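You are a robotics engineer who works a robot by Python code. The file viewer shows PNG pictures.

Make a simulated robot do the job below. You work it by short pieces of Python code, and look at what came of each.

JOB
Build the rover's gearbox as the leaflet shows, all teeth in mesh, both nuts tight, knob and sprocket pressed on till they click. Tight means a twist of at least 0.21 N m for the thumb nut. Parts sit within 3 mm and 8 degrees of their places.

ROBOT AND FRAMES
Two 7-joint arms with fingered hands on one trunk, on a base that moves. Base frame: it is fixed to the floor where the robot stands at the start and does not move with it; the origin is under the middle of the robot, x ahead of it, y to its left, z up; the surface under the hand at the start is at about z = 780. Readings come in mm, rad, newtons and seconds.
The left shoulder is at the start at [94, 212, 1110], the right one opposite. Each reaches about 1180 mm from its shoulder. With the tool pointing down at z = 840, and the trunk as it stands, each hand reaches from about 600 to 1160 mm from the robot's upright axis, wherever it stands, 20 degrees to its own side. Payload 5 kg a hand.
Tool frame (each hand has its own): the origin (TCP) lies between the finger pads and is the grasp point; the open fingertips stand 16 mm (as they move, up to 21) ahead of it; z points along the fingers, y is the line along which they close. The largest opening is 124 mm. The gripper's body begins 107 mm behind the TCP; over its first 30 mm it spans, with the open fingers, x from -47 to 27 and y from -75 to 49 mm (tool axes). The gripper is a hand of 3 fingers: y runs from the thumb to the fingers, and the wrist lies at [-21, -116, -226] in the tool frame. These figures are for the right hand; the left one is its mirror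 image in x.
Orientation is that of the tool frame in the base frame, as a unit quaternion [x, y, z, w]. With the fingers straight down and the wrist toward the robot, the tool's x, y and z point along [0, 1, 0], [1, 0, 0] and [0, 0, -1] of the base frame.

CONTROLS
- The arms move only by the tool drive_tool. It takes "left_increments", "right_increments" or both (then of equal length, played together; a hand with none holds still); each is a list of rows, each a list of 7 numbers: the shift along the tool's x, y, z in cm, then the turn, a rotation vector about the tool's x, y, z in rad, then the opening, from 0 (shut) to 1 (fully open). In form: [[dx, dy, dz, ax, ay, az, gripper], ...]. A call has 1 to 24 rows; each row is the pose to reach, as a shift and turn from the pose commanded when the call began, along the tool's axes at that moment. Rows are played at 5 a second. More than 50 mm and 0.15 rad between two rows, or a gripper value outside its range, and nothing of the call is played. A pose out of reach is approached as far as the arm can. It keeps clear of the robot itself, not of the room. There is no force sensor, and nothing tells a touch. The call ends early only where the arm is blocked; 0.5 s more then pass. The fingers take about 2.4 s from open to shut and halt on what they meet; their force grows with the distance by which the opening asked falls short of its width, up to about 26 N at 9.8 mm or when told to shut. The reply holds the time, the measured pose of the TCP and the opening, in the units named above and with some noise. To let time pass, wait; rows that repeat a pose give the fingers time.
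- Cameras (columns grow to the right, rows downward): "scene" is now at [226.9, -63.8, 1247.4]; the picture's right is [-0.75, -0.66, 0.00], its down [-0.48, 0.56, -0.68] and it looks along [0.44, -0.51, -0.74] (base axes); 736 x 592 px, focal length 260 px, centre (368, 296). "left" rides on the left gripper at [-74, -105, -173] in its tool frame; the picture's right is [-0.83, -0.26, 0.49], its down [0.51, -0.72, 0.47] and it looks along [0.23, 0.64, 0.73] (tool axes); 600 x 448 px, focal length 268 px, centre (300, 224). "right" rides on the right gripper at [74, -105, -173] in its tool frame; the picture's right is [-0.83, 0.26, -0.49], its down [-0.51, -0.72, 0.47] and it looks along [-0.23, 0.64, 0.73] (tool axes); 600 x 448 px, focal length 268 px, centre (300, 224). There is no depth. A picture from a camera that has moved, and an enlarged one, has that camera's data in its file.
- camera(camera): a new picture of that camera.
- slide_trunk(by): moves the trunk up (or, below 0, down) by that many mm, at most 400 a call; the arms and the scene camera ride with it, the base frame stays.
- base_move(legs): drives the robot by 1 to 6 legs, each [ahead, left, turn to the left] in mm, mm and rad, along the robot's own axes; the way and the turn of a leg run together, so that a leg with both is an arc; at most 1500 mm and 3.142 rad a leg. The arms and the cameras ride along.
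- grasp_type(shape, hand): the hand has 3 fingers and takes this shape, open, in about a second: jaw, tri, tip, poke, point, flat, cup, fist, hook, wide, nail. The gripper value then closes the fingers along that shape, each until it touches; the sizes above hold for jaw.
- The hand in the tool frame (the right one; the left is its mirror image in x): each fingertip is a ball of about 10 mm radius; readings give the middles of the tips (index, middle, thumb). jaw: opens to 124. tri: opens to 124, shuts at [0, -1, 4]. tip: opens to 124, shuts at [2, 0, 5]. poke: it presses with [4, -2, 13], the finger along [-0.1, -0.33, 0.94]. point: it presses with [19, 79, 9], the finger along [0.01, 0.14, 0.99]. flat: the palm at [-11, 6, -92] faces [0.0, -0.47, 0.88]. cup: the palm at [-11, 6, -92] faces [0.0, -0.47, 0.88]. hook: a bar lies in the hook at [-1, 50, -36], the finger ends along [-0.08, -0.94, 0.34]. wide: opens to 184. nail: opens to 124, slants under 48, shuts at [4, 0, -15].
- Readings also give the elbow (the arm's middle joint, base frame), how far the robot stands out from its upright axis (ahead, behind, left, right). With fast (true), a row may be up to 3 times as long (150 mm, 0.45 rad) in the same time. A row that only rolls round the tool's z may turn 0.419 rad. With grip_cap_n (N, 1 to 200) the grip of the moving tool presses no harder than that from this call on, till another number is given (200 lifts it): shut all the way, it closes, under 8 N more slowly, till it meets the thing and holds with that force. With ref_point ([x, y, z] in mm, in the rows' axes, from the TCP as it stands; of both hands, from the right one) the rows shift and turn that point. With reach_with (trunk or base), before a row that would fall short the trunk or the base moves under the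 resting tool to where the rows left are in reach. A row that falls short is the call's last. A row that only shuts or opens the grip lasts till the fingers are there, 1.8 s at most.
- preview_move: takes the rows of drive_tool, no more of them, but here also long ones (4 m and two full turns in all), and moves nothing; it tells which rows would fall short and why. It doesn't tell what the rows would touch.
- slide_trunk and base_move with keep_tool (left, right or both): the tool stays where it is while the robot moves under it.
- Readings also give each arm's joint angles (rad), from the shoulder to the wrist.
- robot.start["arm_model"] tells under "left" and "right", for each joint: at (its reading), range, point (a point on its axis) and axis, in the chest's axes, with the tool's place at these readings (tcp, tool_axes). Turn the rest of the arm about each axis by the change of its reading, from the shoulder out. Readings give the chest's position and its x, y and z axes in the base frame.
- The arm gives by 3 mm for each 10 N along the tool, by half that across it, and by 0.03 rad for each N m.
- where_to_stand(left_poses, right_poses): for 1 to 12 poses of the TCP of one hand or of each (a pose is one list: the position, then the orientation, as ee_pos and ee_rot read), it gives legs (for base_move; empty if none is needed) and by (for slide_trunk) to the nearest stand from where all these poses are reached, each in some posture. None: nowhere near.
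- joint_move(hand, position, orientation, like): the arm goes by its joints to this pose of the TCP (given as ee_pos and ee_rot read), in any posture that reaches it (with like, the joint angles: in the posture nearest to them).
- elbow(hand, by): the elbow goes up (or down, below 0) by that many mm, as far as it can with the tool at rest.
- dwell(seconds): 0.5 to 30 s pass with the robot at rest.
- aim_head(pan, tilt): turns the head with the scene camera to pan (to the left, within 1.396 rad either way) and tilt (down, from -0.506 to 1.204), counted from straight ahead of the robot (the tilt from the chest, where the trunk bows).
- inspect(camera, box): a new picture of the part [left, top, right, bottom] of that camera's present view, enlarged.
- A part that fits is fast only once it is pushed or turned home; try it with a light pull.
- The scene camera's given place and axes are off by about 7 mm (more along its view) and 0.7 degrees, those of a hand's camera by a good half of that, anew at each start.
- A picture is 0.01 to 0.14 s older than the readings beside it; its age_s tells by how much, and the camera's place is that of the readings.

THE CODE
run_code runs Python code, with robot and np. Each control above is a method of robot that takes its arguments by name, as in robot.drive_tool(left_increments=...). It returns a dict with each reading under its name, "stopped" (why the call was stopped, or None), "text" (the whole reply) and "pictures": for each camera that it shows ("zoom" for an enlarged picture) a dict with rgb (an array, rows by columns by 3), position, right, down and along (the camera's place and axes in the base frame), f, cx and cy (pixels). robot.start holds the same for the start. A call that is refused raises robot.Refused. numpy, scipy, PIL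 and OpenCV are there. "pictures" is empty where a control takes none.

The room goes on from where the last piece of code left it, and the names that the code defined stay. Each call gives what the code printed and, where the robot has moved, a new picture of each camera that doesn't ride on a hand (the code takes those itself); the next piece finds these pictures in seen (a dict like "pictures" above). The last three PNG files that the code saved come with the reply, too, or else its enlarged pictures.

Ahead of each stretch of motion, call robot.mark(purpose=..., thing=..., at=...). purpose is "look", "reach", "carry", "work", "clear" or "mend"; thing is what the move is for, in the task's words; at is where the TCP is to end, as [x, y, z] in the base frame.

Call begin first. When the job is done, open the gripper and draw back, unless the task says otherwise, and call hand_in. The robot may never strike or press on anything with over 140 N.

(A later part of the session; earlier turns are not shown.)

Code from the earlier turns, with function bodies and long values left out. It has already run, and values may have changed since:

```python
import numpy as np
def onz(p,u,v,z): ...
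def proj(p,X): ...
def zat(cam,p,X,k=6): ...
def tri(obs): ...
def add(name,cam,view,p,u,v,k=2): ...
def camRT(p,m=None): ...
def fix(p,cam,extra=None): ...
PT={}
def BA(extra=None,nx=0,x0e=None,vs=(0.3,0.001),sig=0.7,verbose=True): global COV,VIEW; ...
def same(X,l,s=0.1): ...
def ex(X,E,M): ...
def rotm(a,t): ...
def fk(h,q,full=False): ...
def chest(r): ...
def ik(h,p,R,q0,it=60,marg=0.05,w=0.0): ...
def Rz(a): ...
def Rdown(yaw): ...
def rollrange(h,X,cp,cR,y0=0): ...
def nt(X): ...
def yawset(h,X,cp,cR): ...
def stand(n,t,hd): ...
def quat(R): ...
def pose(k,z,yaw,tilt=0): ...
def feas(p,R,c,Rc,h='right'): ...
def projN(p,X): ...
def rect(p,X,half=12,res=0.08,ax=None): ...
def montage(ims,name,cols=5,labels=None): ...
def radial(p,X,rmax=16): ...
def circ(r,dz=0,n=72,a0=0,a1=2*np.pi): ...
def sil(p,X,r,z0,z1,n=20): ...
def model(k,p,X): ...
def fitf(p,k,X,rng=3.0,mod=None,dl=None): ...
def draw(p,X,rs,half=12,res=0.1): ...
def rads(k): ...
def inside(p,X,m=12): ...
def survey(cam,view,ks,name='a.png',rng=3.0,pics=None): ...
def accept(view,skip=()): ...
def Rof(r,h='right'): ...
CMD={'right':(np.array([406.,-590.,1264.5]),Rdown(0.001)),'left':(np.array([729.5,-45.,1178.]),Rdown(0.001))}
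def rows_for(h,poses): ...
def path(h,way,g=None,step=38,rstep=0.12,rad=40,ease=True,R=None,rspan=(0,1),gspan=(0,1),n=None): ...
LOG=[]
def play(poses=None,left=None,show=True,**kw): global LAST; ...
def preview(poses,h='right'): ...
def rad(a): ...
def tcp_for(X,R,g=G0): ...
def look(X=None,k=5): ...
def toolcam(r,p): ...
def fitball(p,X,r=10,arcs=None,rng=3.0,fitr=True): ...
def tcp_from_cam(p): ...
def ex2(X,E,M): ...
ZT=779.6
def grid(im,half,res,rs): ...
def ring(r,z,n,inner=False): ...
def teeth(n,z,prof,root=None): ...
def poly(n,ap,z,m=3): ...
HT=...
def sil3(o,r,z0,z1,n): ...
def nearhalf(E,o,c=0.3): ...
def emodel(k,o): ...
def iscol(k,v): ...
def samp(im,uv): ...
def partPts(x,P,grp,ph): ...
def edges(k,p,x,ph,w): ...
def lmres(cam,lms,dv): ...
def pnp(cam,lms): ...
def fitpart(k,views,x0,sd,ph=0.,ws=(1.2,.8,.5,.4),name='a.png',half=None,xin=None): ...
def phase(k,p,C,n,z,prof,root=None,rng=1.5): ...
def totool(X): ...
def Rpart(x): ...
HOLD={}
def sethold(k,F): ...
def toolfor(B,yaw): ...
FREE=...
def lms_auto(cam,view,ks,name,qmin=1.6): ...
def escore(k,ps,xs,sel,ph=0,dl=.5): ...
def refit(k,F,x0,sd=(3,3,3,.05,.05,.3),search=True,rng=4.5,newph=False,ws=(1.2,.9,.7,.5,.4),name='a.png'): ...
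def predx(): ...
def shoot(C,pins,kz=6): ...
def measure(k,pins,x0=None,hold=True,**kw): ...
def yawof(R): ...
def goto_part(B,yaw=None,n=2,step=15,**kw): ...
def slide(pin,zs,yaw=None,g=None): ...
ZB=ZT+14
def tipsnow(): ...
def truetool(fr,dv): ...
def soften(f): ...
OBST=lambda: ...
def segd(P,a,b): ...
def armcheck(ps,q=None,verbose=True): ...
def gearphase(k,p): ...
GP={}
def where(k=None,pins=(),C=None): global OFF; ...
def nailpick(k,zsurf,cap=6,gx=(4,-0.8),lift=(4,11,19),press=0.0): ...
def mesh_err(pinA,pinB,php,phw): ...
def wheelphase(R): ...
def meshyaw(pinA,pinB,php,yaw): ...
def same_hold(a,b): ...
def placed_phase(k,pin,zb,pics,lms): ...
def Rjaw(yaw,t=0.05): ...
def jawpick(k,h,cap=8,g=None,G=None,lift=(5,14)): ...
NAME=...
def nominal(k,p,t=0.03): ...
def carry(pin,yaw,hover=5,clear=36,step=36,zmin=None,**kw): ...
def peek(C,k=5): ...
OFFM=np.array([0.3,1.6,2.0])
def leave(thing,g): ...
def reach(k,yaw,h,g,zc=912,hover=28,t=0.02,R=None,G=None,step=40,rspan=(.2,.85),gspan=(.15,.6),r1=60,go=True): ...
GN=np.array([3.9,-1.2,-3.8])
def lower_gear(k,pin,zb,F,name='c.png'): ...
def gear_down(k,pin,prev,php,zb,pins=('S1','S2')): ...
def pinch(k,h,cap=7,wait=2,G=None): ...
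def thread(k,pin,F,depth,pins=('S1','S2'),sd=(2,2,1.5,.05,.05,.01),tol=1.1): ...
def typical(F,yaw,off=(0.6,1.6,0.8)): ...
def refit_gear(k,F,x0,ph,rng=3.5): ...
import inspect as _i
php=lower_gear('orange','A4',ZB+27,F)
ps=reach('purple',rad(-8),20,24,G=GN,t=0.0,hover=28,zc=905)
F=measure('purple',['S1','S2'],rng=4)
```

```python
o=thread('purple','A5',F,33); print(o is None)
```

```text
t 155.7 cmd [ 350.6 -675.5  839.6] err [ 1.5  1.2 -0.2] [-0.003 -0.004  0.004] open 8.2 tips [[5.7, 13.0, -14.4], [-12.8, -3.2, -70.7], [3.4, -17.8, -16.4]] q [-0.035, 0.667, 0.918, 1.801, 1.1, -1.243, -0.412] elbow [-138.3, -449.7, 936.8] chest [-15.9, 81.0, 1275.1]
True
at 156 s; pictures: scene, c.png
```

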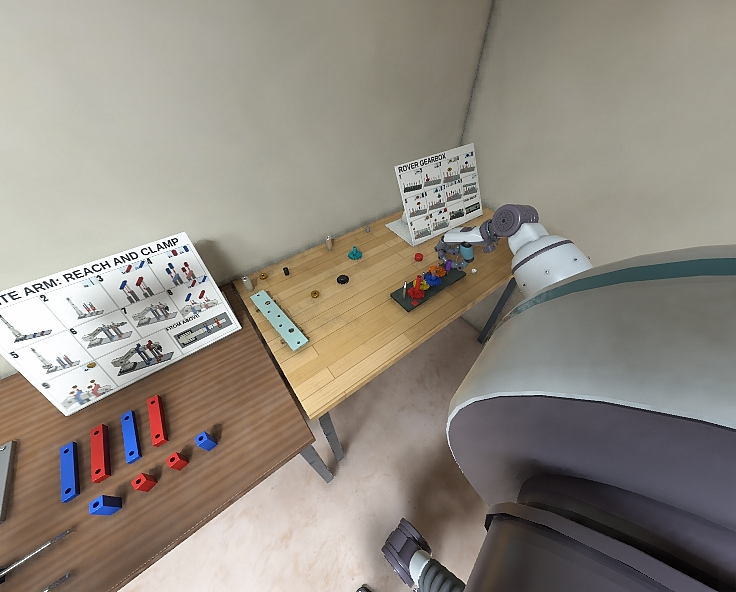

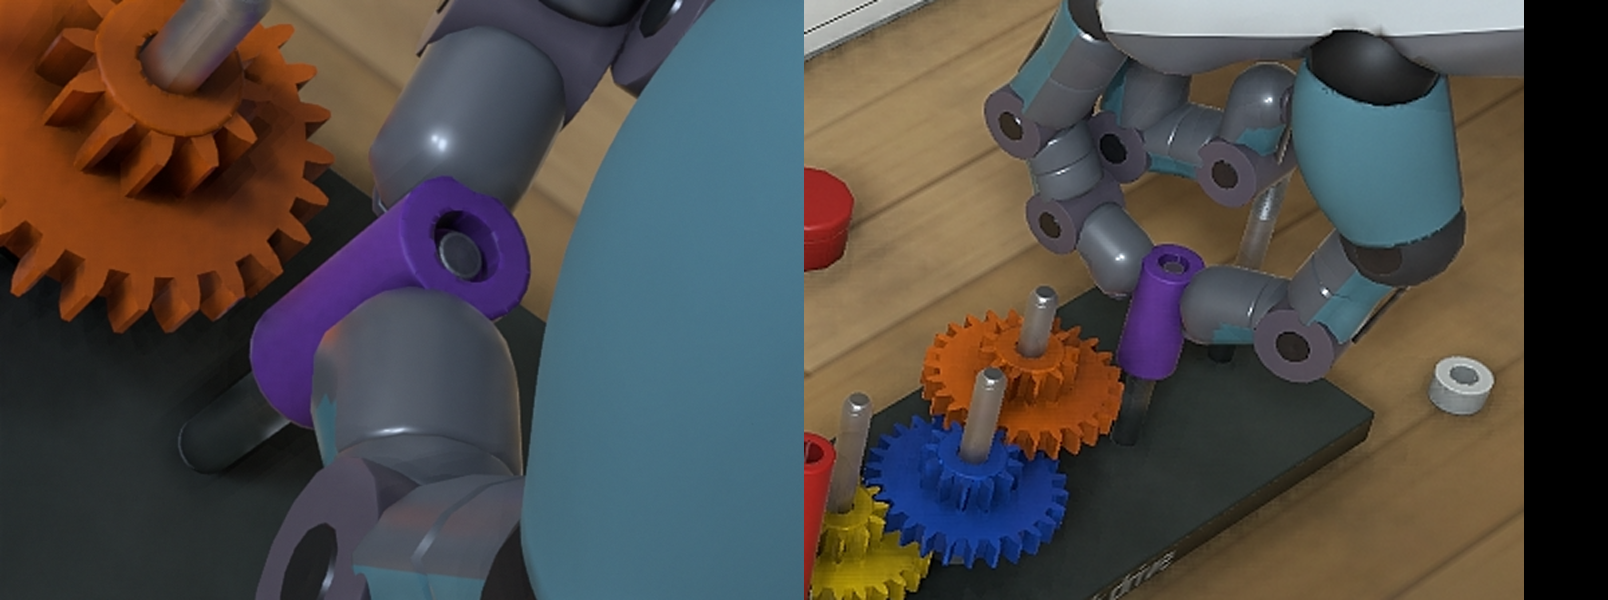

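```python
leave('purple spacer',23)
ps=reach('teal',rad(-8),26,22,G=GN,t=0.0,hover=28,zc=905)
if ps is None: where('teal'); print(GP['teal'])
```

```text
arm clearance (51, 15) end elbow [ 129. -486.  970.] q [ 0.72  0.84  0.01  1.4   0.8  -1.11  0.01]
t 160.5 cmd [ 678.9 -562.4  827.8] err [1.8 2.5 3.6] [-0.002 -0.004  0.002] open 23.2 tips [[4.8, 22.7, -15.1], [-12.6, -5.1, -57.0], [1.8, -22.4, -16.1]] q [0.735, 0.841, 0.031, 1.442, 0.792, -1.161, 0.021] elbow [135.6, -487.9, 974.2] chest [-15.4, 81.2, 1276.7]
lm 4 true-cmd [0.64 2.23 3.99] [-0.0015 -0.0046  0.002 ] part top in tool [ 3.2 -1.5  9.9]
(np.float64(0.2315917661300168), np.float64(0.1090830782496456))
at 160 s; pictures: scene, b.png, a.png
```

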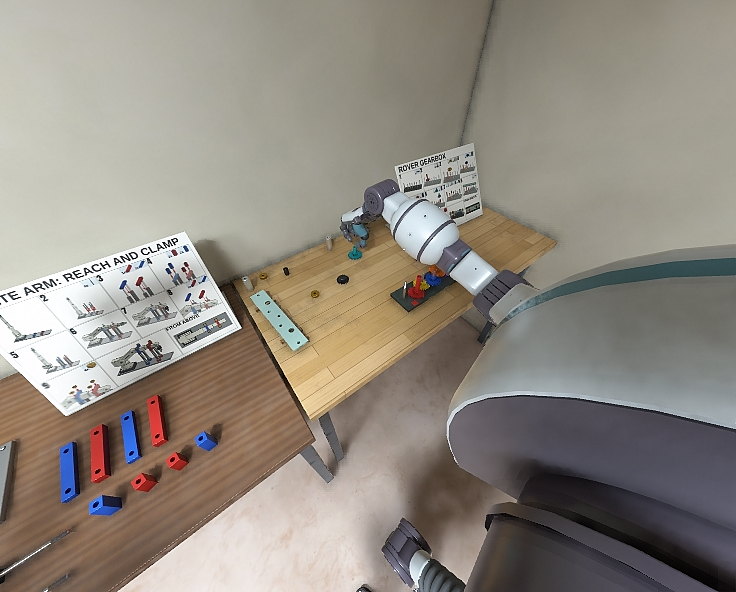

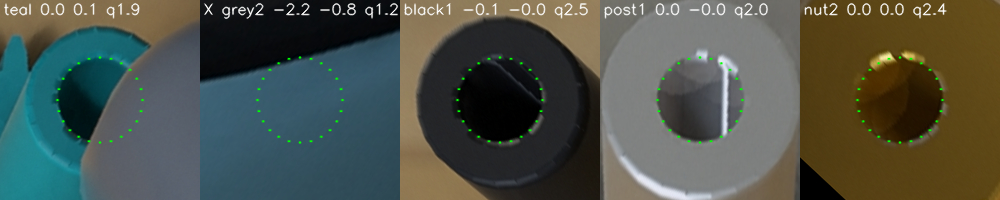

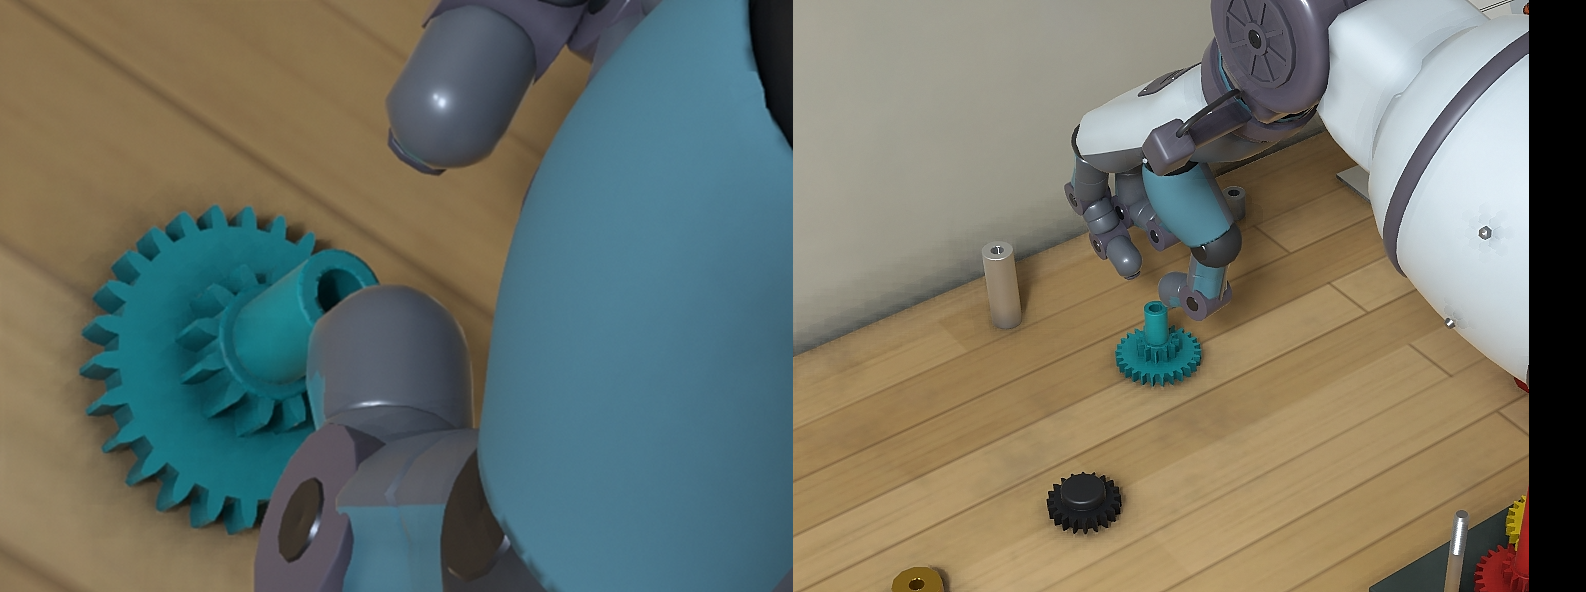

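```python
Tg,r=pinch('teal',24,cap=7)
HOLD['ph']=GP['teal'][1]-GP['teal'][0]
S=shoot(np.r_[PT['teal'][:2],ZT+16],[],6)
F=refit('teal',S,np.r_[PT['teal'][:2],ZT,0,0,GP['teal'][0]],sd=(2,2,1,.05,.05,.1),rng=2.5); sethold('teal',F); print((F['x'][:3]-np.r_[PT['teal'][:2],ZT]).round(2))
```

```text
t 163.5 cmd [ 678.6 -563.1  795.8] err [0.1 1.8 1.6] [-0.001 -0.008  0.002] open 6.8 tips [[5.3, 12.5, -14.0], [-13.2, -5.0, -67.2], [2.7, -16.9, -15.3]] q [0.714, 0.819, 0.026, 1.407, 0.782, -1.107, 0.002] elbow [127.3, -483.0, 964.2] chest [-15.5, 81.4, 1276.7]
lm 2 9 dv [-0.507  1.188  0.195 -0.002 -0.001 -0.   ]
teal pos [ 677.45 -556.65  779.55] tilt deg [0.58 2.31] phase [10. -7.] sd [0.3  0.25 0.3 ] [0.1  0.12] n [195, 208]
in tool [ 6.21 -2.   16.26] axis [-0.004  0.041 -0.999]
[-1.12  0.17 -0.05]
at 163 s; pictures: scene, b.png, a.png
```

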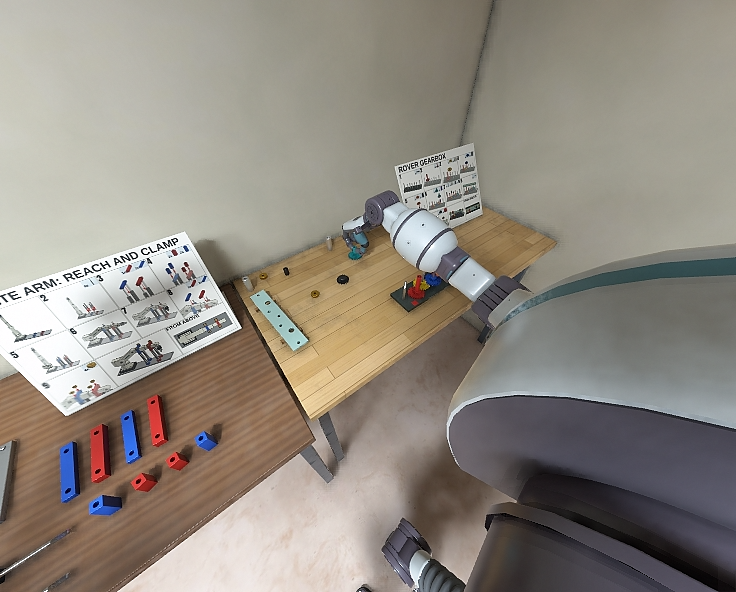

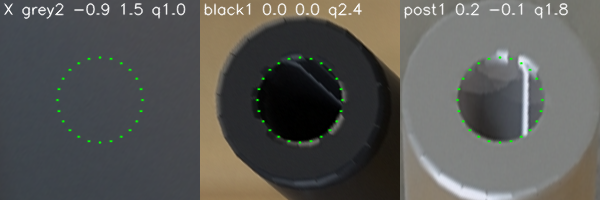

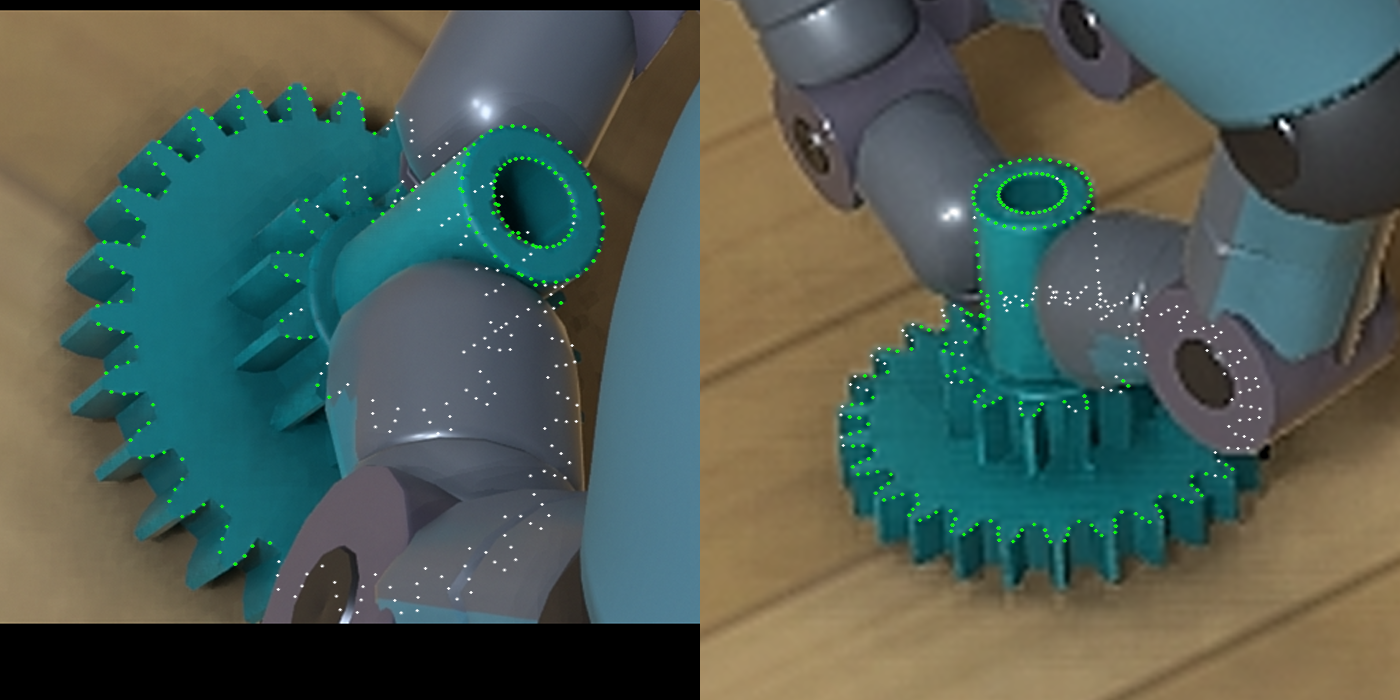

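```python
typical(F,rad(-8)); print(HOLD['p'])
y1=meshyaw('A4','A5',php,rad(-5)); print(np.degrees(y1))
carry('A5',y1,hover=4,clear=30)
F=measure('teal',['S1','S2'],rng=4); print((F['x'][:3]-PT['A5']).round(2))
```

```text
[ 6.08687124 -1.20528011 18.51217879]
-4.29465105024992
arm clearance (57, 0) end elbow [-139. -472.  964.] q [-0.07  0.73  0.96  1.82  1.15 -1.3  -0.38]
t 167.3 cmd [ 349.1 -675.9  881.3] err [ 1.3  2.3 -0.3] [ 0.003 -0.007  0.   ] open 7.3 tips [[5.3, 12.5, -14.0], [-12.7, -2.7, -71.2], [3.4, -16.7, -17.1]] q [-0.047, 0.717, 0.962, 1.829, 1.141, -1.314, -0.389] elbow [-134.8, -467.8, 952.2] chest [-15.2, 81.1, 1276.3]
lm 5 12 dv [ 0.79   0.284 -0.022  0.001 -0.001 -0.   ]
teal pos [ 347.76 -668.75  863.03] tilt deg [1.   1.04] phase [13.4 -6.9] sd [0.15 0.17 0.21] [0.09 0.09] n [188, 247]
in tool [ 7.16 -2.67 18.12] axis [-0.021  0.061 -0.998]
[-1.39  1.18  4.33]
at 167 s; pictures: scene, b.png, a.png
```

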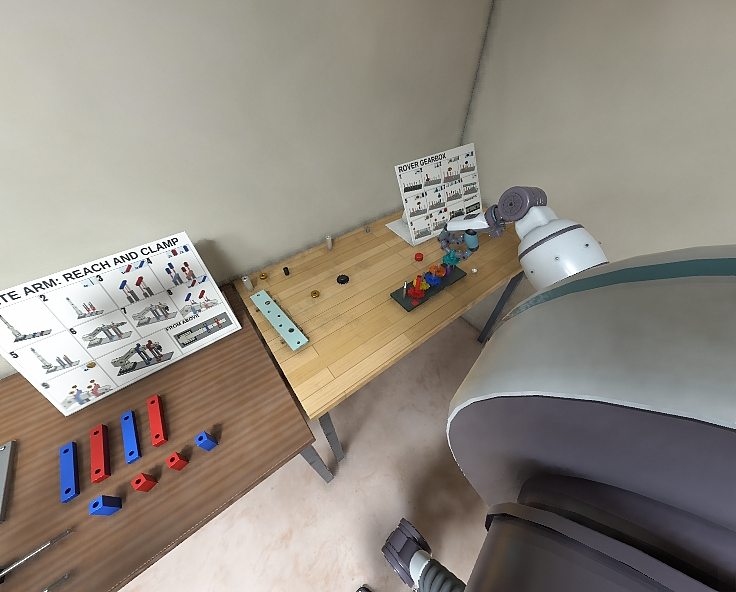

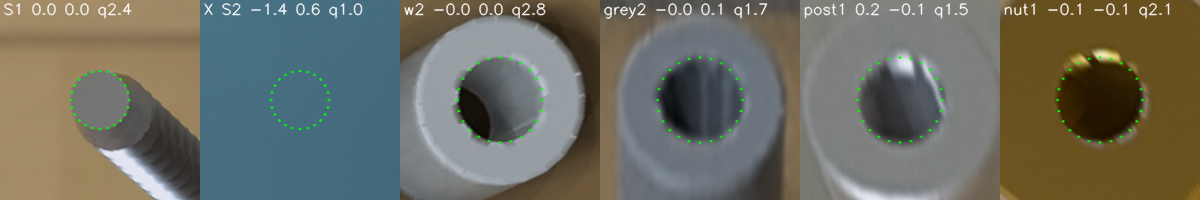

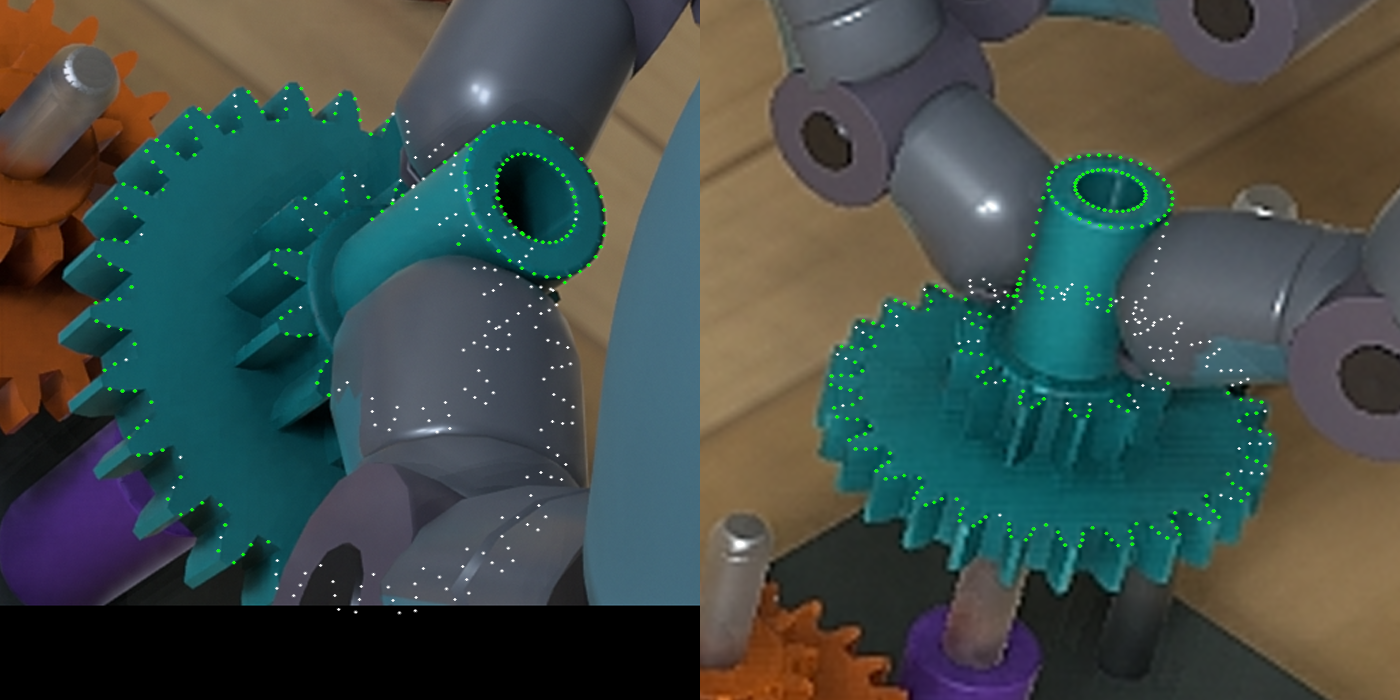

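```python
php2=lower_gear('orange','A4',ZB+27,F); print(np.degrees([php,php2]))
```

```text
[(np.float64(2.9), 6.5, np.float64(10.0), 6.1), (np.float64(2.9), 5.0, np.float64(8.8), 4.3)]
orange pos [ 371.17 -637.81  820.64] tilt deg [ 0.04 -0.  ] phase [2.8 7. ] sd [0.13 0.13 0.2 ] [0.12 0.11] n [225, 242]
[11.05615699  9.71557526]
at 167 s; pictures: c.png
```

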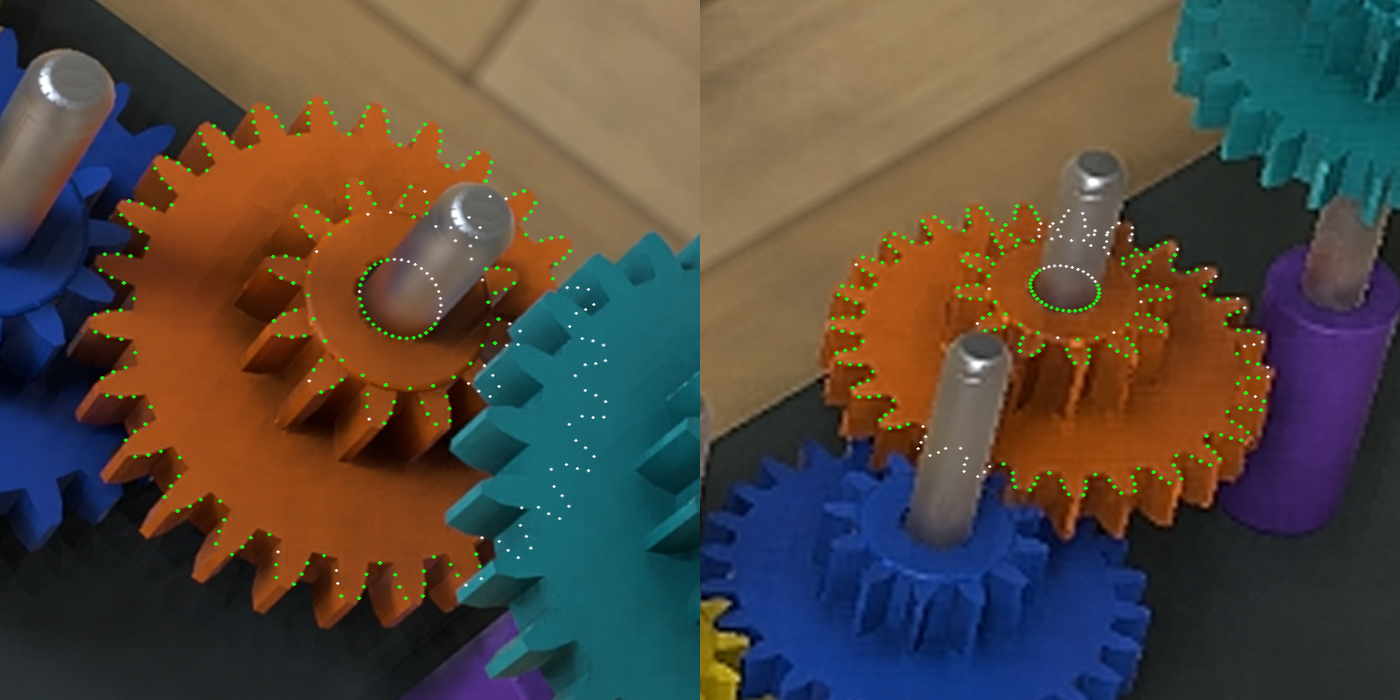

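```python
php=php2
def gear_down(k,pin,prev,php,zb,pins=('S1','S2'),pre=(2.8,)):
    y1=meshyaw(prev,pin,php,yawof(CMD['right'][1])); z0=PT[pin][2]; p0=HOLD['p'].copy()
    play(slide(pin,z0+np.array(list(pre)+[1.5,-1,-4,-8,-13]),yaw=y1))
    F=measure(k,list(pins),rng=2.5); e=F['x'][:3]-PT[pin]; print('on pin',e.round(2))
    if e[2]>-9 or np.hypot(*e[:2])>1.0: return F
    y1=meshyaw(prev,pin,php,y1); z=F['x'][2]; zs=list(np.linspace(z,zb+11,max(2,int(np.ceil((z-zb-11)/9))+1))[1:])+[zb+8,zb+5,zb+2.5,zb+.5]
    play(slide(pin,zs,yaw=y1))
    F=measure(k,list(pins),rng=2.5); print('height over seat',F['x'][2]-zb); peek(F['x'][:3]+[0,0,15],4); return F
F=gear_down('teal','A5','A4',php,ZB+36); print((F['x'][:3]-PT['A5']).round(2),np.degrees(F['x'][3:]).round(1))
```

```text
t 168.8 cmd [ 350.3 -676.8  864.1] err [1.2 2.6 1.3] [ 0.004 -0.004  0.   ] open 7.4 tips [[6.2, 11.7, -14.5], [-12.7, -2.7, -71.2], [3.4, -16.7, -17.1]] q [-0.045, 0.698, 0.944, 1.815, 1.133, -1.276, -0.429] elbow [-136.7, -461.5, 949.5] chest [-15.4, 81.3, 1276.3]
lm 4 12 dv [ 0.313  1.301  0.036  0.001  0.    -0.002]
teal pos [ 349.4  -670.08  846.44] tilt deg [0.73 0.93] phase [14.1 -6.9] sd [0.15 0.18 0.22] [0.09 0.09] n [199, 248]
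in tool [ 7.01 -2.36 17.39] axis [-0.032  0.078 -0.996]
on pin [  0.25  -0.15 -12.26]
t 170.3 cmd [ 349.8 -676.4  847.8] err [1.4 1.2 1.3] [ 0.002  0.002 -0.003] open 7.3 tips [[5.8, 12.5, -13.3], [-12.7, -2.7, -71.2], [3.4, -16.7, -17.1]] q [-0.045, 0.675, 0.93, 1.812, 1.119, -1.241, -0.454] elbow [-140.0, -454.4, 938.7] chest [-15.3, 81.3, 1276.3]
lm 4 12 dv [1.196 0.349 1.08  0.    0.002 0.   ]
teal pos [ 349.58 -670.29  830.44] tilt deg [-0.51 -0.03] phase [14.1 -6.9] sd [0.14 0.18 0.21] [0.09 0.09] n [202, 248]
in tool [ 6.66 -1.88 17.1 ] axis [-0.024  0.076 -0.997]
height over seat 0.844438036408178
[  0.43  -0.36 -28.26] [-0.5 -0.  14.1]
at 170 s; pictures: scene, b.png, a.png, c.png
```

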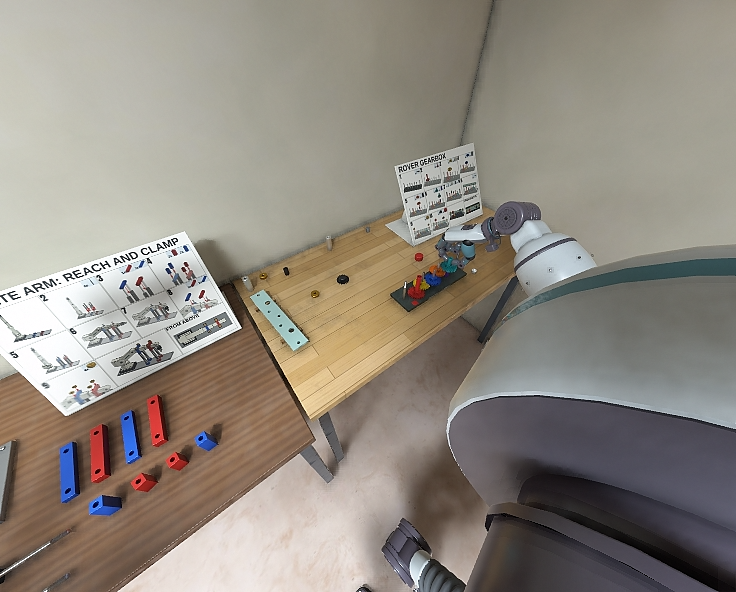

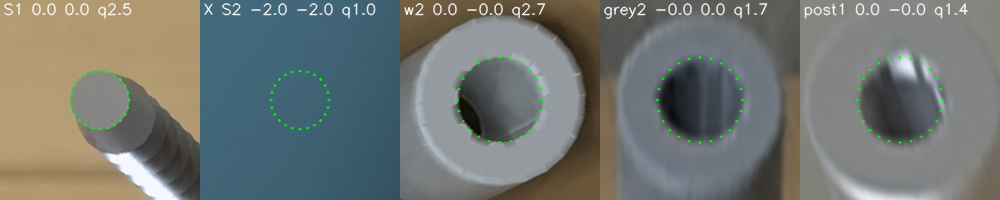

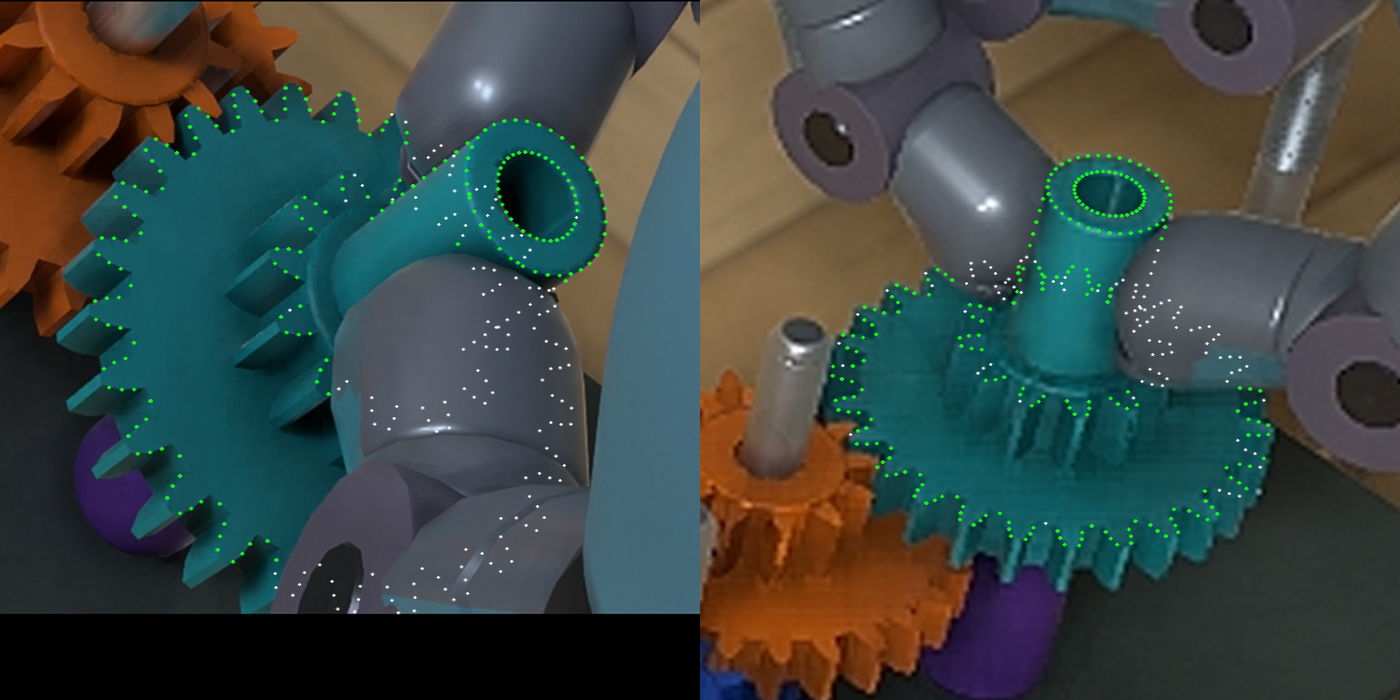

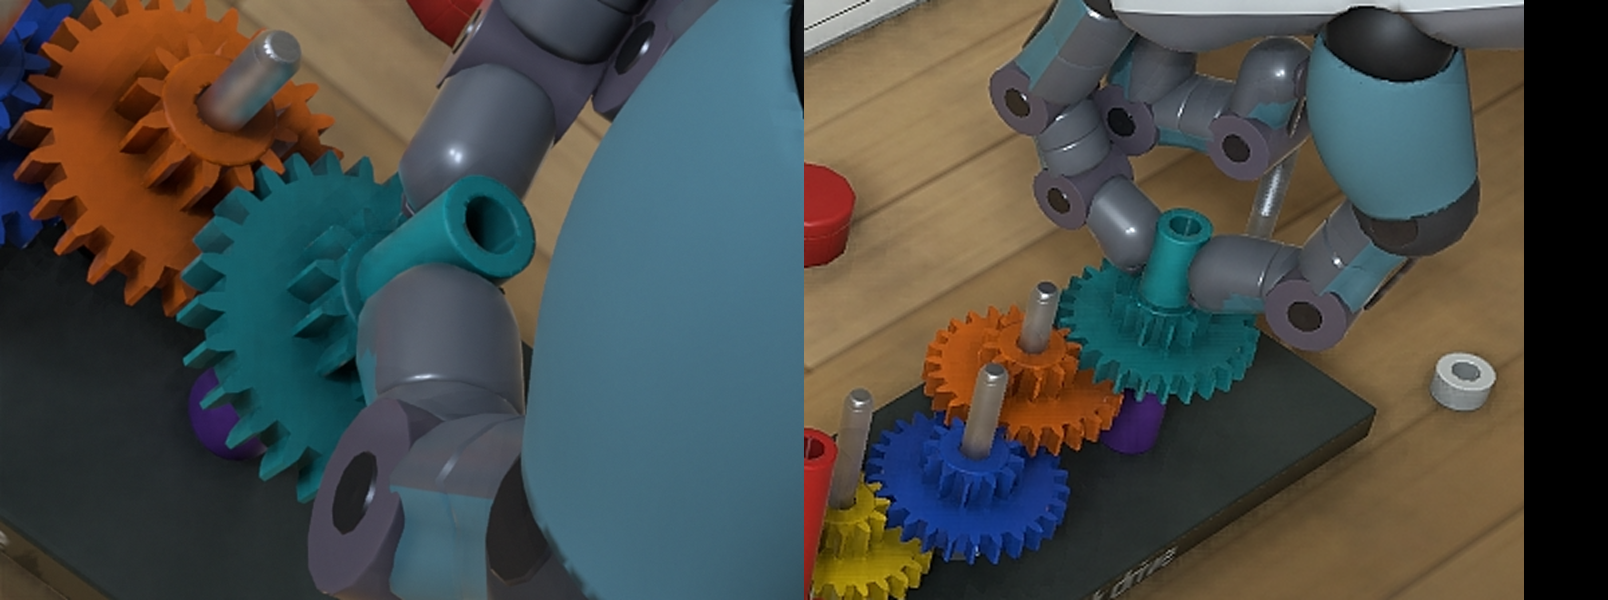

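```python
print({k:np.round(v,1).tolist() for k,v in PT.items()})
for t,(p,R),e,er in LOG: print(t,p.round(1),round(np.degrees(yawof(R)),1),R[:2,2].round(3),e.round(1))
print(FREE,HT,NAME)
```

```text
{'A1': [380.3, -530.0, 858.7], 'A2': [386.7, -568.1, 858.7], 'A3': [364.7, -600.0, 858.7], 'A4': [371.1, -638.1, 858.7], 'A5': [349.1, -669.9, 858.7], 'S1': [398.4, -482.6, 874.8], 'S2': [345.4, -720.7, 874.8], 'black1': [797.4, -320.3, 806.7], 'black2': [434.2, -759.2, 806.7], 'blue': [360.8, -316.7, 797.7], 'cFL': [445.3, -475.5, 793.2], 'cFR': [384.8, -747.1, 793.3], 'cNL': [358.7, -456.2, 792.6], 'cNR': [298.4, -727.9, 793.2], 'grey1': [582.7, -485.5, 797.6], 'grey2': [748.3, -712.9, 797.6], 'h1': [768.6, -186.5, 797.8], 'h2': [717.9, -187.6, 797.8], 'h3': [684.0, -168.9, 797.8], 'h4': [646.7, -178.9, 797.8], 'h5': [612.8, -160.2, 797.8], 'h6': [575.5, -170.3, 797.8], 'h7': [526.6, -157.0, 797.8], 'knob': [480.0, -699.9, 796.6], 'leafc': [538.3, -749.5, 779.6], 'm1': [366.8, -504.2, 794.2], 'm2': [370.8, -486.8, 794.2], 'm3': [355.1, -483.3, 794.2], 'm4': [351.3, -500.8, 794.3], 'nut1': [637.5, -315.1, 793.8], 'nut2': [843.6, -253.9, 793.8], 'orange': [624.0, -682.3, 797.7], 'pc1': [784.1, -164.3, 797.8], 'pc2': [778.5, -211.9, 797.8], 'pc3': [510.9, -179.6, 797.8], 'pc4': [516.0, -132.3, 797.8], 'post1': [784.3, -522.4, 835.6], 'post2': [828.3, -190.3, 835.6], 'purple': [582.7, -554.0, 815.6], 'red': [429.1, -228.6, 857.9], 'sprocket': [618.5, -427.3, 797.3], 'teal': [678.6, -556.8, 821.8], 'w1': [454.0, -426.1, 788.6], 'w2': [286.7, -766.1, 788.6], 'yellow': [753.1, -385.1, 797.7], 'tip0_3': [451.8, -199.8, 887.7], 'tip1_3': [463.3, -220.5, 887.6], 'tip2_3': [398.6, -239.9, 889.2], 'yellow_old': [753.1, -385.1, 797.7], 'blue0': [360.1, -319.0, 797.7]}
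7.9 [ 427.4 -223.8  892. ] 30.0 [0. 0.] [0.4 1.5 1.8]
10.6 [ 424.8 -227.   844. ] 30.0 [0. 0.] [1.5 1.4 1.4]
14.2 [ 377.6 -527.7  929.2] 20.0 [-0.016  0.019] [ 1.   1.9 -0.8]
15.1 [ 376.4 -528.8  926.7] 20.0 [0.05  0.011] [2.9 1.3 0.9]
16.6 [ 375.6 -529.   911.5] 20.0 [0.051 0.012] [1.8 1.8 0.5]
18.2 [ 376.3 -528.9  858.9] 20.0 [0.043 0.012] [0.9 2.6 0.9]
19.7 [ 376.3 -528.9  858.9] 20.0 [0.043 0.012] [0.6 2.9 1.2]
22.4 [ 453. -430.  835.] -15.0 [-0. -0.] [0.7 0.8 0.9]
24.8 [ 453. -430.  817.] -15.0 [-0. -0.] [0.  2.  1.2]
26.8 [ 454.1 -431.8  775. ] -15.0 [-0. -0.] [0.4 0.8 1.5]
27.6 [ 454.3 -431.   771.8] -15.0 [-0. -0.] [1.9 1.8 2.8]
28.7 [ 454.3 -431.   771.8] -15.0 [-0. -0.] [1.2 1.  3.8]
29.8 [ 454.3 -431.   790.8] -15.0 [-0. -0.] [1.3 1.3 1.1]
32.7 [ 387.9 -572.6  858.2] 5.0 [-0. -0.] [0.6 0.9 0.4]
34.2 [ 388.1 -572.9  834. ] 5.0 [0.026 0.005] [0.9 2.  1.1]
35.7 [ 388.1 -572.9  834. ] 5.0 [0.026 0.005] [1.  1.2 1.9]
39.4 [ 753.1 -389.1  815. ] -11.3 [-0. -0.] [-0.6  1.7  3.5]
41.1 [ 754.7 -391.1  779.2] -11.3 [-0. -0.] [0.6 1.4 3.2]
42.2 [ 754.7 -391.1  798.2] -11.3 [-0. -0.] [2.9 1.2 2.8]
44.3 [ 754.7 -391.1  784.2] -11.3 [-0. -0.] [1.  2.  2.6]
46.9 [ 751.6 -389.8  781. ] -11.3 [-0. -0.] [1.9 1.2 1.9]
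48.0 [ 751.6 -389.8  800. ] -11.3 [-0. -0.] [1.  1.9 1.7]
52.0 [ 387.6 -574.7  869. ] -3.2 [-0.095  0.018] [1.7 2.1 0.4]
53.5 [ 386.2 -573.9  848.9] -3.1 [-0.138  0.025] [1.6 1.7 2.5]
55.4 [ 385.7 -574.   807.9] -9.0 [-0.138  0.069] [1.2 2.1 1.5]
56.7 [ 385.7 -574.   807.9] -9.0 [-0.138  0.069] [1.2 2.1 1.7]
59.5 [ 581.3 -481.6  839.9] -10.0 [ 0.049 -0.009] [-0.6  1.7  3.1]
62.6 [ 581.3 -481.6  821.9] -10.0 [ 0.049 -0.009] [0.9 1.7 2. ]
65.0 [ 581.5 -483.6  794.3] -10.0 [ 0.049 -0.009] [2.  1.7 1.9]
65.9 [ 581.5 -483.6  808.3] -10.0 [ 0.049 -0.009] [0.4 2.2 1.3]
68.9 [ 361.  -597.7  880.6] 5.0 [0.02  0.002] [1.9 0.3 1.4]
70.5 [ 360.4 -597.3  854.5] 5.0 [ 0.003 -0.024] [0.9 1.6 1. ]
71.9 [ 360.4 -597.3  854.5] 5.0 [ 0.003 -0.024] [0.5 1.8 1.1]
75.0 [ 356.5 -318.2  828.5] 26.0 [0.018 0.009] [2.5 1.4 0.6]
76.5 [ 355.  -317.8  801. ] 26.0 [0.018 0.009] [2.8 1.2 2.2]
77.4 [ 355.  -317.8  815. ] 26.0 [0.018 0.009] [1.3 0.6 2.1]
80.4 [ 356.7 -316.1  800. ] 26.0 [0.018 0.009] [1.8 1.  3.5]
82.3 [ 356.7 -316.1  807. ] 26.0 [0.018 0.009] [1.  2.9 0.9]
83.4 [ 363.9 -320.9  824. ] 26.0 [0.036 0.018] [0.7 4.2 1. ]
105.9 [ 362.1 -321.6  787.7] 14.3 [0.039 0.01 ] [0.9 2.9 1.5]
107.9 [ 362.1 -321.6  781.5] 14.3 [0.039 0.01 ] [1.5 2.6 1.5]
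108.9 [ 362.1 -321.6  795.5] 14.3 [0.039 0.01 ] [1.8 2.3 0.6]
112.1 [ 364.3 -605.3  865.9] 5.8 [0.012 0.003] [ 0.1  1.6 -0. ]
113.6 [ 365.1 -605.7  850.1] 7.1 [ 0.015 -0.001] [1.3 0.5 0.7]
115.2 [ 365.  -605.6  815.3] 7.6 [ 0.025 -0.037] [1.2 2.3 1.3]
116.7 [ 365.  -605.6  815.3] 7.6 [ 0.025 -0.037] [0.8 0.9 0.9]
119.5 [ 435.8 -764.4  810.8] 10.0 [0.03  0.005] [3.5 0.7 1.2]
122.1 [ 434.1 -763.7  784.9] 10.0 [0.03  0.005] [1.6 1.2 0.8]
124.8 [ 370.6 -642.1  869.9] 0.0 [ 0.047 -0.001] [-1.5  0.9  1.9]
125.6 [ 372.  -640.9  866.5] 0.0 [ 0.029 -0.001] [-0.1  1.9  0.1]
127.5 [ 371.8 -641.4  832.2] 0.0 [-0.    -0.001] [1.6 1.8 0.6]
129.0 [ 371.8 -641.4  832.2] 0.0 [-0.    -0.001] [1.5 1.8 0.9]
132.3 [ 625.  -687.8  788.9] 0.0 [0.04 0.  ] [2.8 0.5 2.3]
133.9 [ 622.9 -687.4  780.6] 0.0 [0.04 0.  ] [1.8 1.5 2.6]
134.9 [ 622.9 -687.4  794.6] 0.0 [0.04 0.  ] [1.3 3.  2.6]
138.6 [ 369.8 -643.5  867.1] -7.9 [ 0.026 -0.011] [ 2.   0.7 -0.2]
139.6 [ 370.5 -643.2  867.3] -8.1 [ 0.165 -0.023] [1.  1.7 0.9]
141.1 [ 371.2 -643.7  851.5] -7.8 [ 0.157 -0.021] [1.4 1.7 1. ]
143.3 [ 370.9 -643.7  826.2] -8.6 [0.118 0.034] [1.6 2.1 0.6]
144.8 [ 370.9 -643.7  826.2] -8.6 [0.118 0.034] [1.5 2.2 0.6]
147.8 [ 583.  -559.6  821.8] -8.0 [ 0. -0.] [1.7 1.6 0.8]
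150.5 [ 582.5 -560.2  793.6] -8.0 [ 0. -0.] [1.7 2.7 3. ]
153.8 [ 349.6 -675.3  879.1] -6.0 [0.073 0.   ] [1.3 1.7 1.3]
155.7 [ 350.6 -675.5  839.6] -6.0 [ 0.06  -0.006] [ 1.5  1.2 -0.2]
157.0 [ 350.6 -675.5  839.6] -6.0 [ 0.06  -0.006] [1.5 1.4 0.1]
160.5 [ 678.9 -562.4  827.8] -8.0 [-0.  0.] [1.8 2.5 3.6]
163.5 [ 678.6 -563.1  795.8] -8.0 [-0.  0.] [0.1 1.8 1.6]
167.3 [ 349.1 -675.9  881.3] -4.3 [ 0.041 -0.008] [ 1.3  2.3 -0.3]
168.8 [ 350.3 -676.8  864.1] -3.4 [ 0.059 -0.024] [1.2 2.6 1.3]
170.3 [ 349.8 -676.4  847.8] -3.1 [ 0.076 -0.037] [1.4 1.2 1.3]
['w2', 'grey2', 'black1', 'post1', 'post2', 'nut1', 'nut2', 'h7', 'h6', 'h4', 'h1'] {'red': 78, 'teal': 42, 'yellow': 18, 'blue': 18, 'orange': 18, 'w1': 9, 'w2': 9, 'grey1': 18, 'grey2': 18, 'black1': 27, 'black2': 27, 'purple': 36, 'post1': 56, 'post2': 56, 'nut1': 14, 'nut2': 14, 'knob': 17, 'sprocket': 17.6} {'grey1': 'grey spacer', 'grey2': 'grey spacer', 'black1': 'black spacer', 'black2': 'black spacer', 'purple': 'purple spacer', 'w2': 'white spacer', 'blue': 'blue gear', 'orange': 'orange gear', 'teal': 'teal gear', 'post1': 'pillar', 'post2': 'pillar', 'nut1': 'thumb nut', 'nut2': 'thumb nut', 'knob': 'knob', 'sprocket': 'sprocket'}
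at 170 s; pictures: none, as the robot has not moved
```

```python
leave('teal gear',21)
PT['red']=np.r_[PT['A1'][:2],871.8]; PT['teal']=np.r_[PT['A5'][:2],871.8]
T,_=CMD['right']; Rw=Rjaw(rad(-10),0.0); Tw=tcp_for(np.r_[PT['w2'][:2],ZT+18],Rw,GN)-OFFM
ps=path('right',[np.r_[T[:2],890],np.r_[Tw[:2],890],Tw],R=Rw,g=27/124,rad=[14,32],step=36,rspan=(.2,.85),gspan=(.3,.7))
for p,R,g in ps: print(p.round(1),np.round(np.hypot(*(p[:2]-PT['S2'][:2])),1))
print(armcheck(ps)); print(robot.preview_move(right_increments=rows_for('right',ps+[(Tw-[0,0,19],Rw,27/124)]))['text'])
```

```text
[ 349.8 -676.4  864.2] 44.5
[ 347.6 -679.8  886.9] 41.0
[ 331.9 -703.6  890. ] 21.8
[ 314.  -730.6  890. ] 32.9
[ 295.8 -758.3  887.1] 62.2
[ 287.1 -771.5  861.2] 77.4
[ 286.9 -771.7  832. ] 77.6
[ 286.9 -771.7  808.1] 77.6
[ 286.9 -771.7  791.8] 77.6
arm clearance (46, 8) end elbow [-140. -462.  953.] q [-0.06  0.7   0.99  1.55  1.15 -1.22 -0.58]
46
every row is in reach
right fingertips at the last pose, as now bent (base frame): [[310.0, -769.0, 787.0], [281.0, -782.0, 831.0], [267.0, -764.0, 789.0]]
at 172 s; pictures: scene
```

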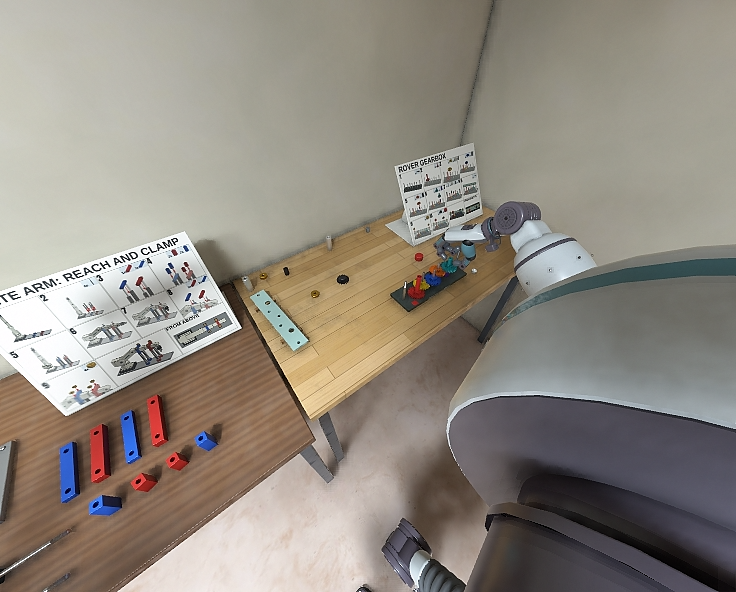

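```python
robot.mark(purpose='reach',thing='white spacer',at=(Tw-[0,0,18]).tolist()); play(ps)
FREE+=['red','teal']
where('w2',['S2','S1'])
```

```text
t 174.2 cmd [ 286.9 -771.7  791.8] err [ 2.6  3.  -0. ] [ 0.003 -0.003  0.003] open 27.7 tips [[5.3, 24.0, -15.3], [-12.7, -4.8, -57.1], [2.9, -25.4, -15.8]] q [-0.049, 0.698, 0.984, 1.55, 1.143, -1.225, -0.576] elbow [-136.5, -464.5, 950.1] chest [-15.4, 81.4, 1276.6]
lm 4 true-cmd [2.16 2.27 1.17] [ 0.0025 -0.0022  0.002 ] part top in tool [ 2.9 -2.9  4.4]
at 174 s; pictures: scene, b.png, a.png
```

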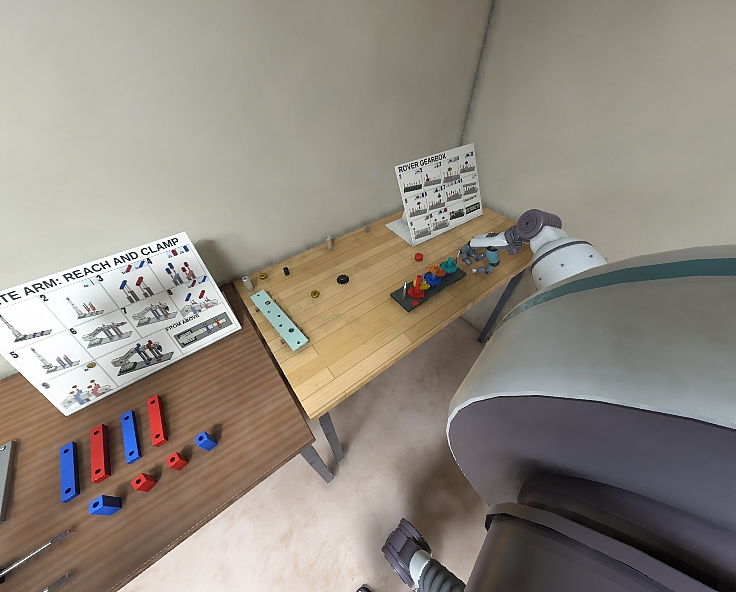

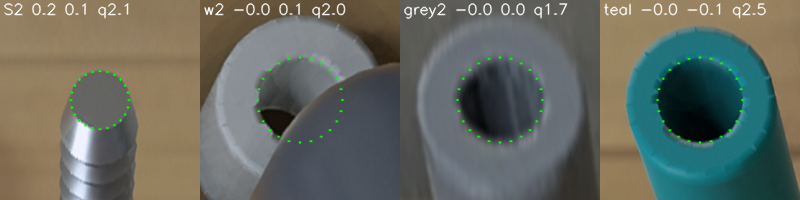

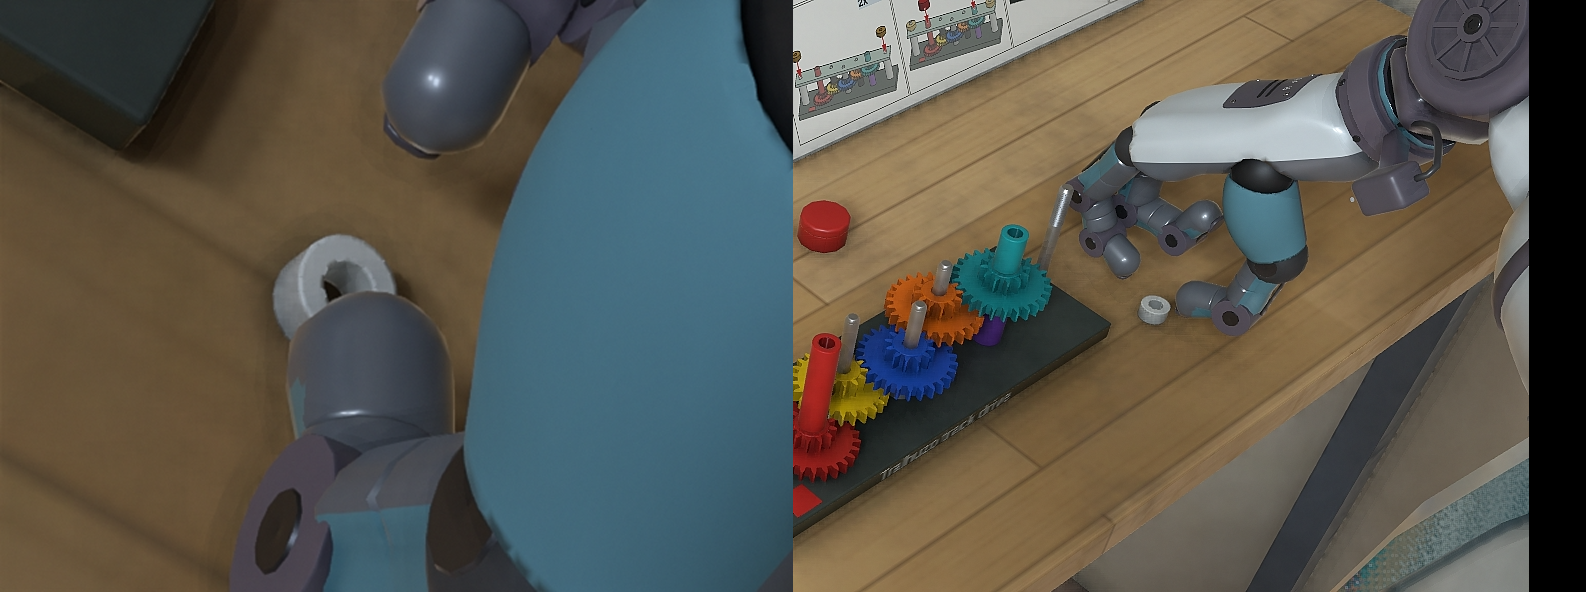

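```python
Tg,r=pinch('w2',-0.3,cap=5,wait=2)
F=measure('w2',['S2'],x0=np.r_[PT['w2'][:2],ZT,0,0,0],rng=2.5,sd=(2,2,1,.05,.05,.01)); print((F['x'][:3]-np.r_[PT['w2'][:2],ZT]).round(2))
```

```text
t 176.9 cmd [ 285.1 -772.4  774.3] err [3.3 2.8 0.7] [-0.    -0.003  0.003] open 8.6 tips [[6.6, 13.2, -14.5], [-13.2, -5.5, -67.2], [2.9, -18.0, -16.1]] q [-0.042, 0.688, 0.969, 1.531, 1.14, -1.204, -0.597] elbow [-140.2, -458.7, 944.4] chest [-15.5, 81.5, 1276.6]
lm 3 12 dv [ 1.001  1.142 -0.301 -0.001 -0.001 -0.001]
w2 pos [ 286.76 -765.67  779.6 ] tilt deg [-0.99  0.6 ] phase [-0.  0.] sd [0.26 0.37 0.37] [0.43 0.91] n [59, 66]
in tool [ 6.89  0.48 -5.27] axis [ 0.019  0.007 -1.   ]
[0.02 0.38 0.  ]
at 177 s; pictures: scene, b.png, a.png
```

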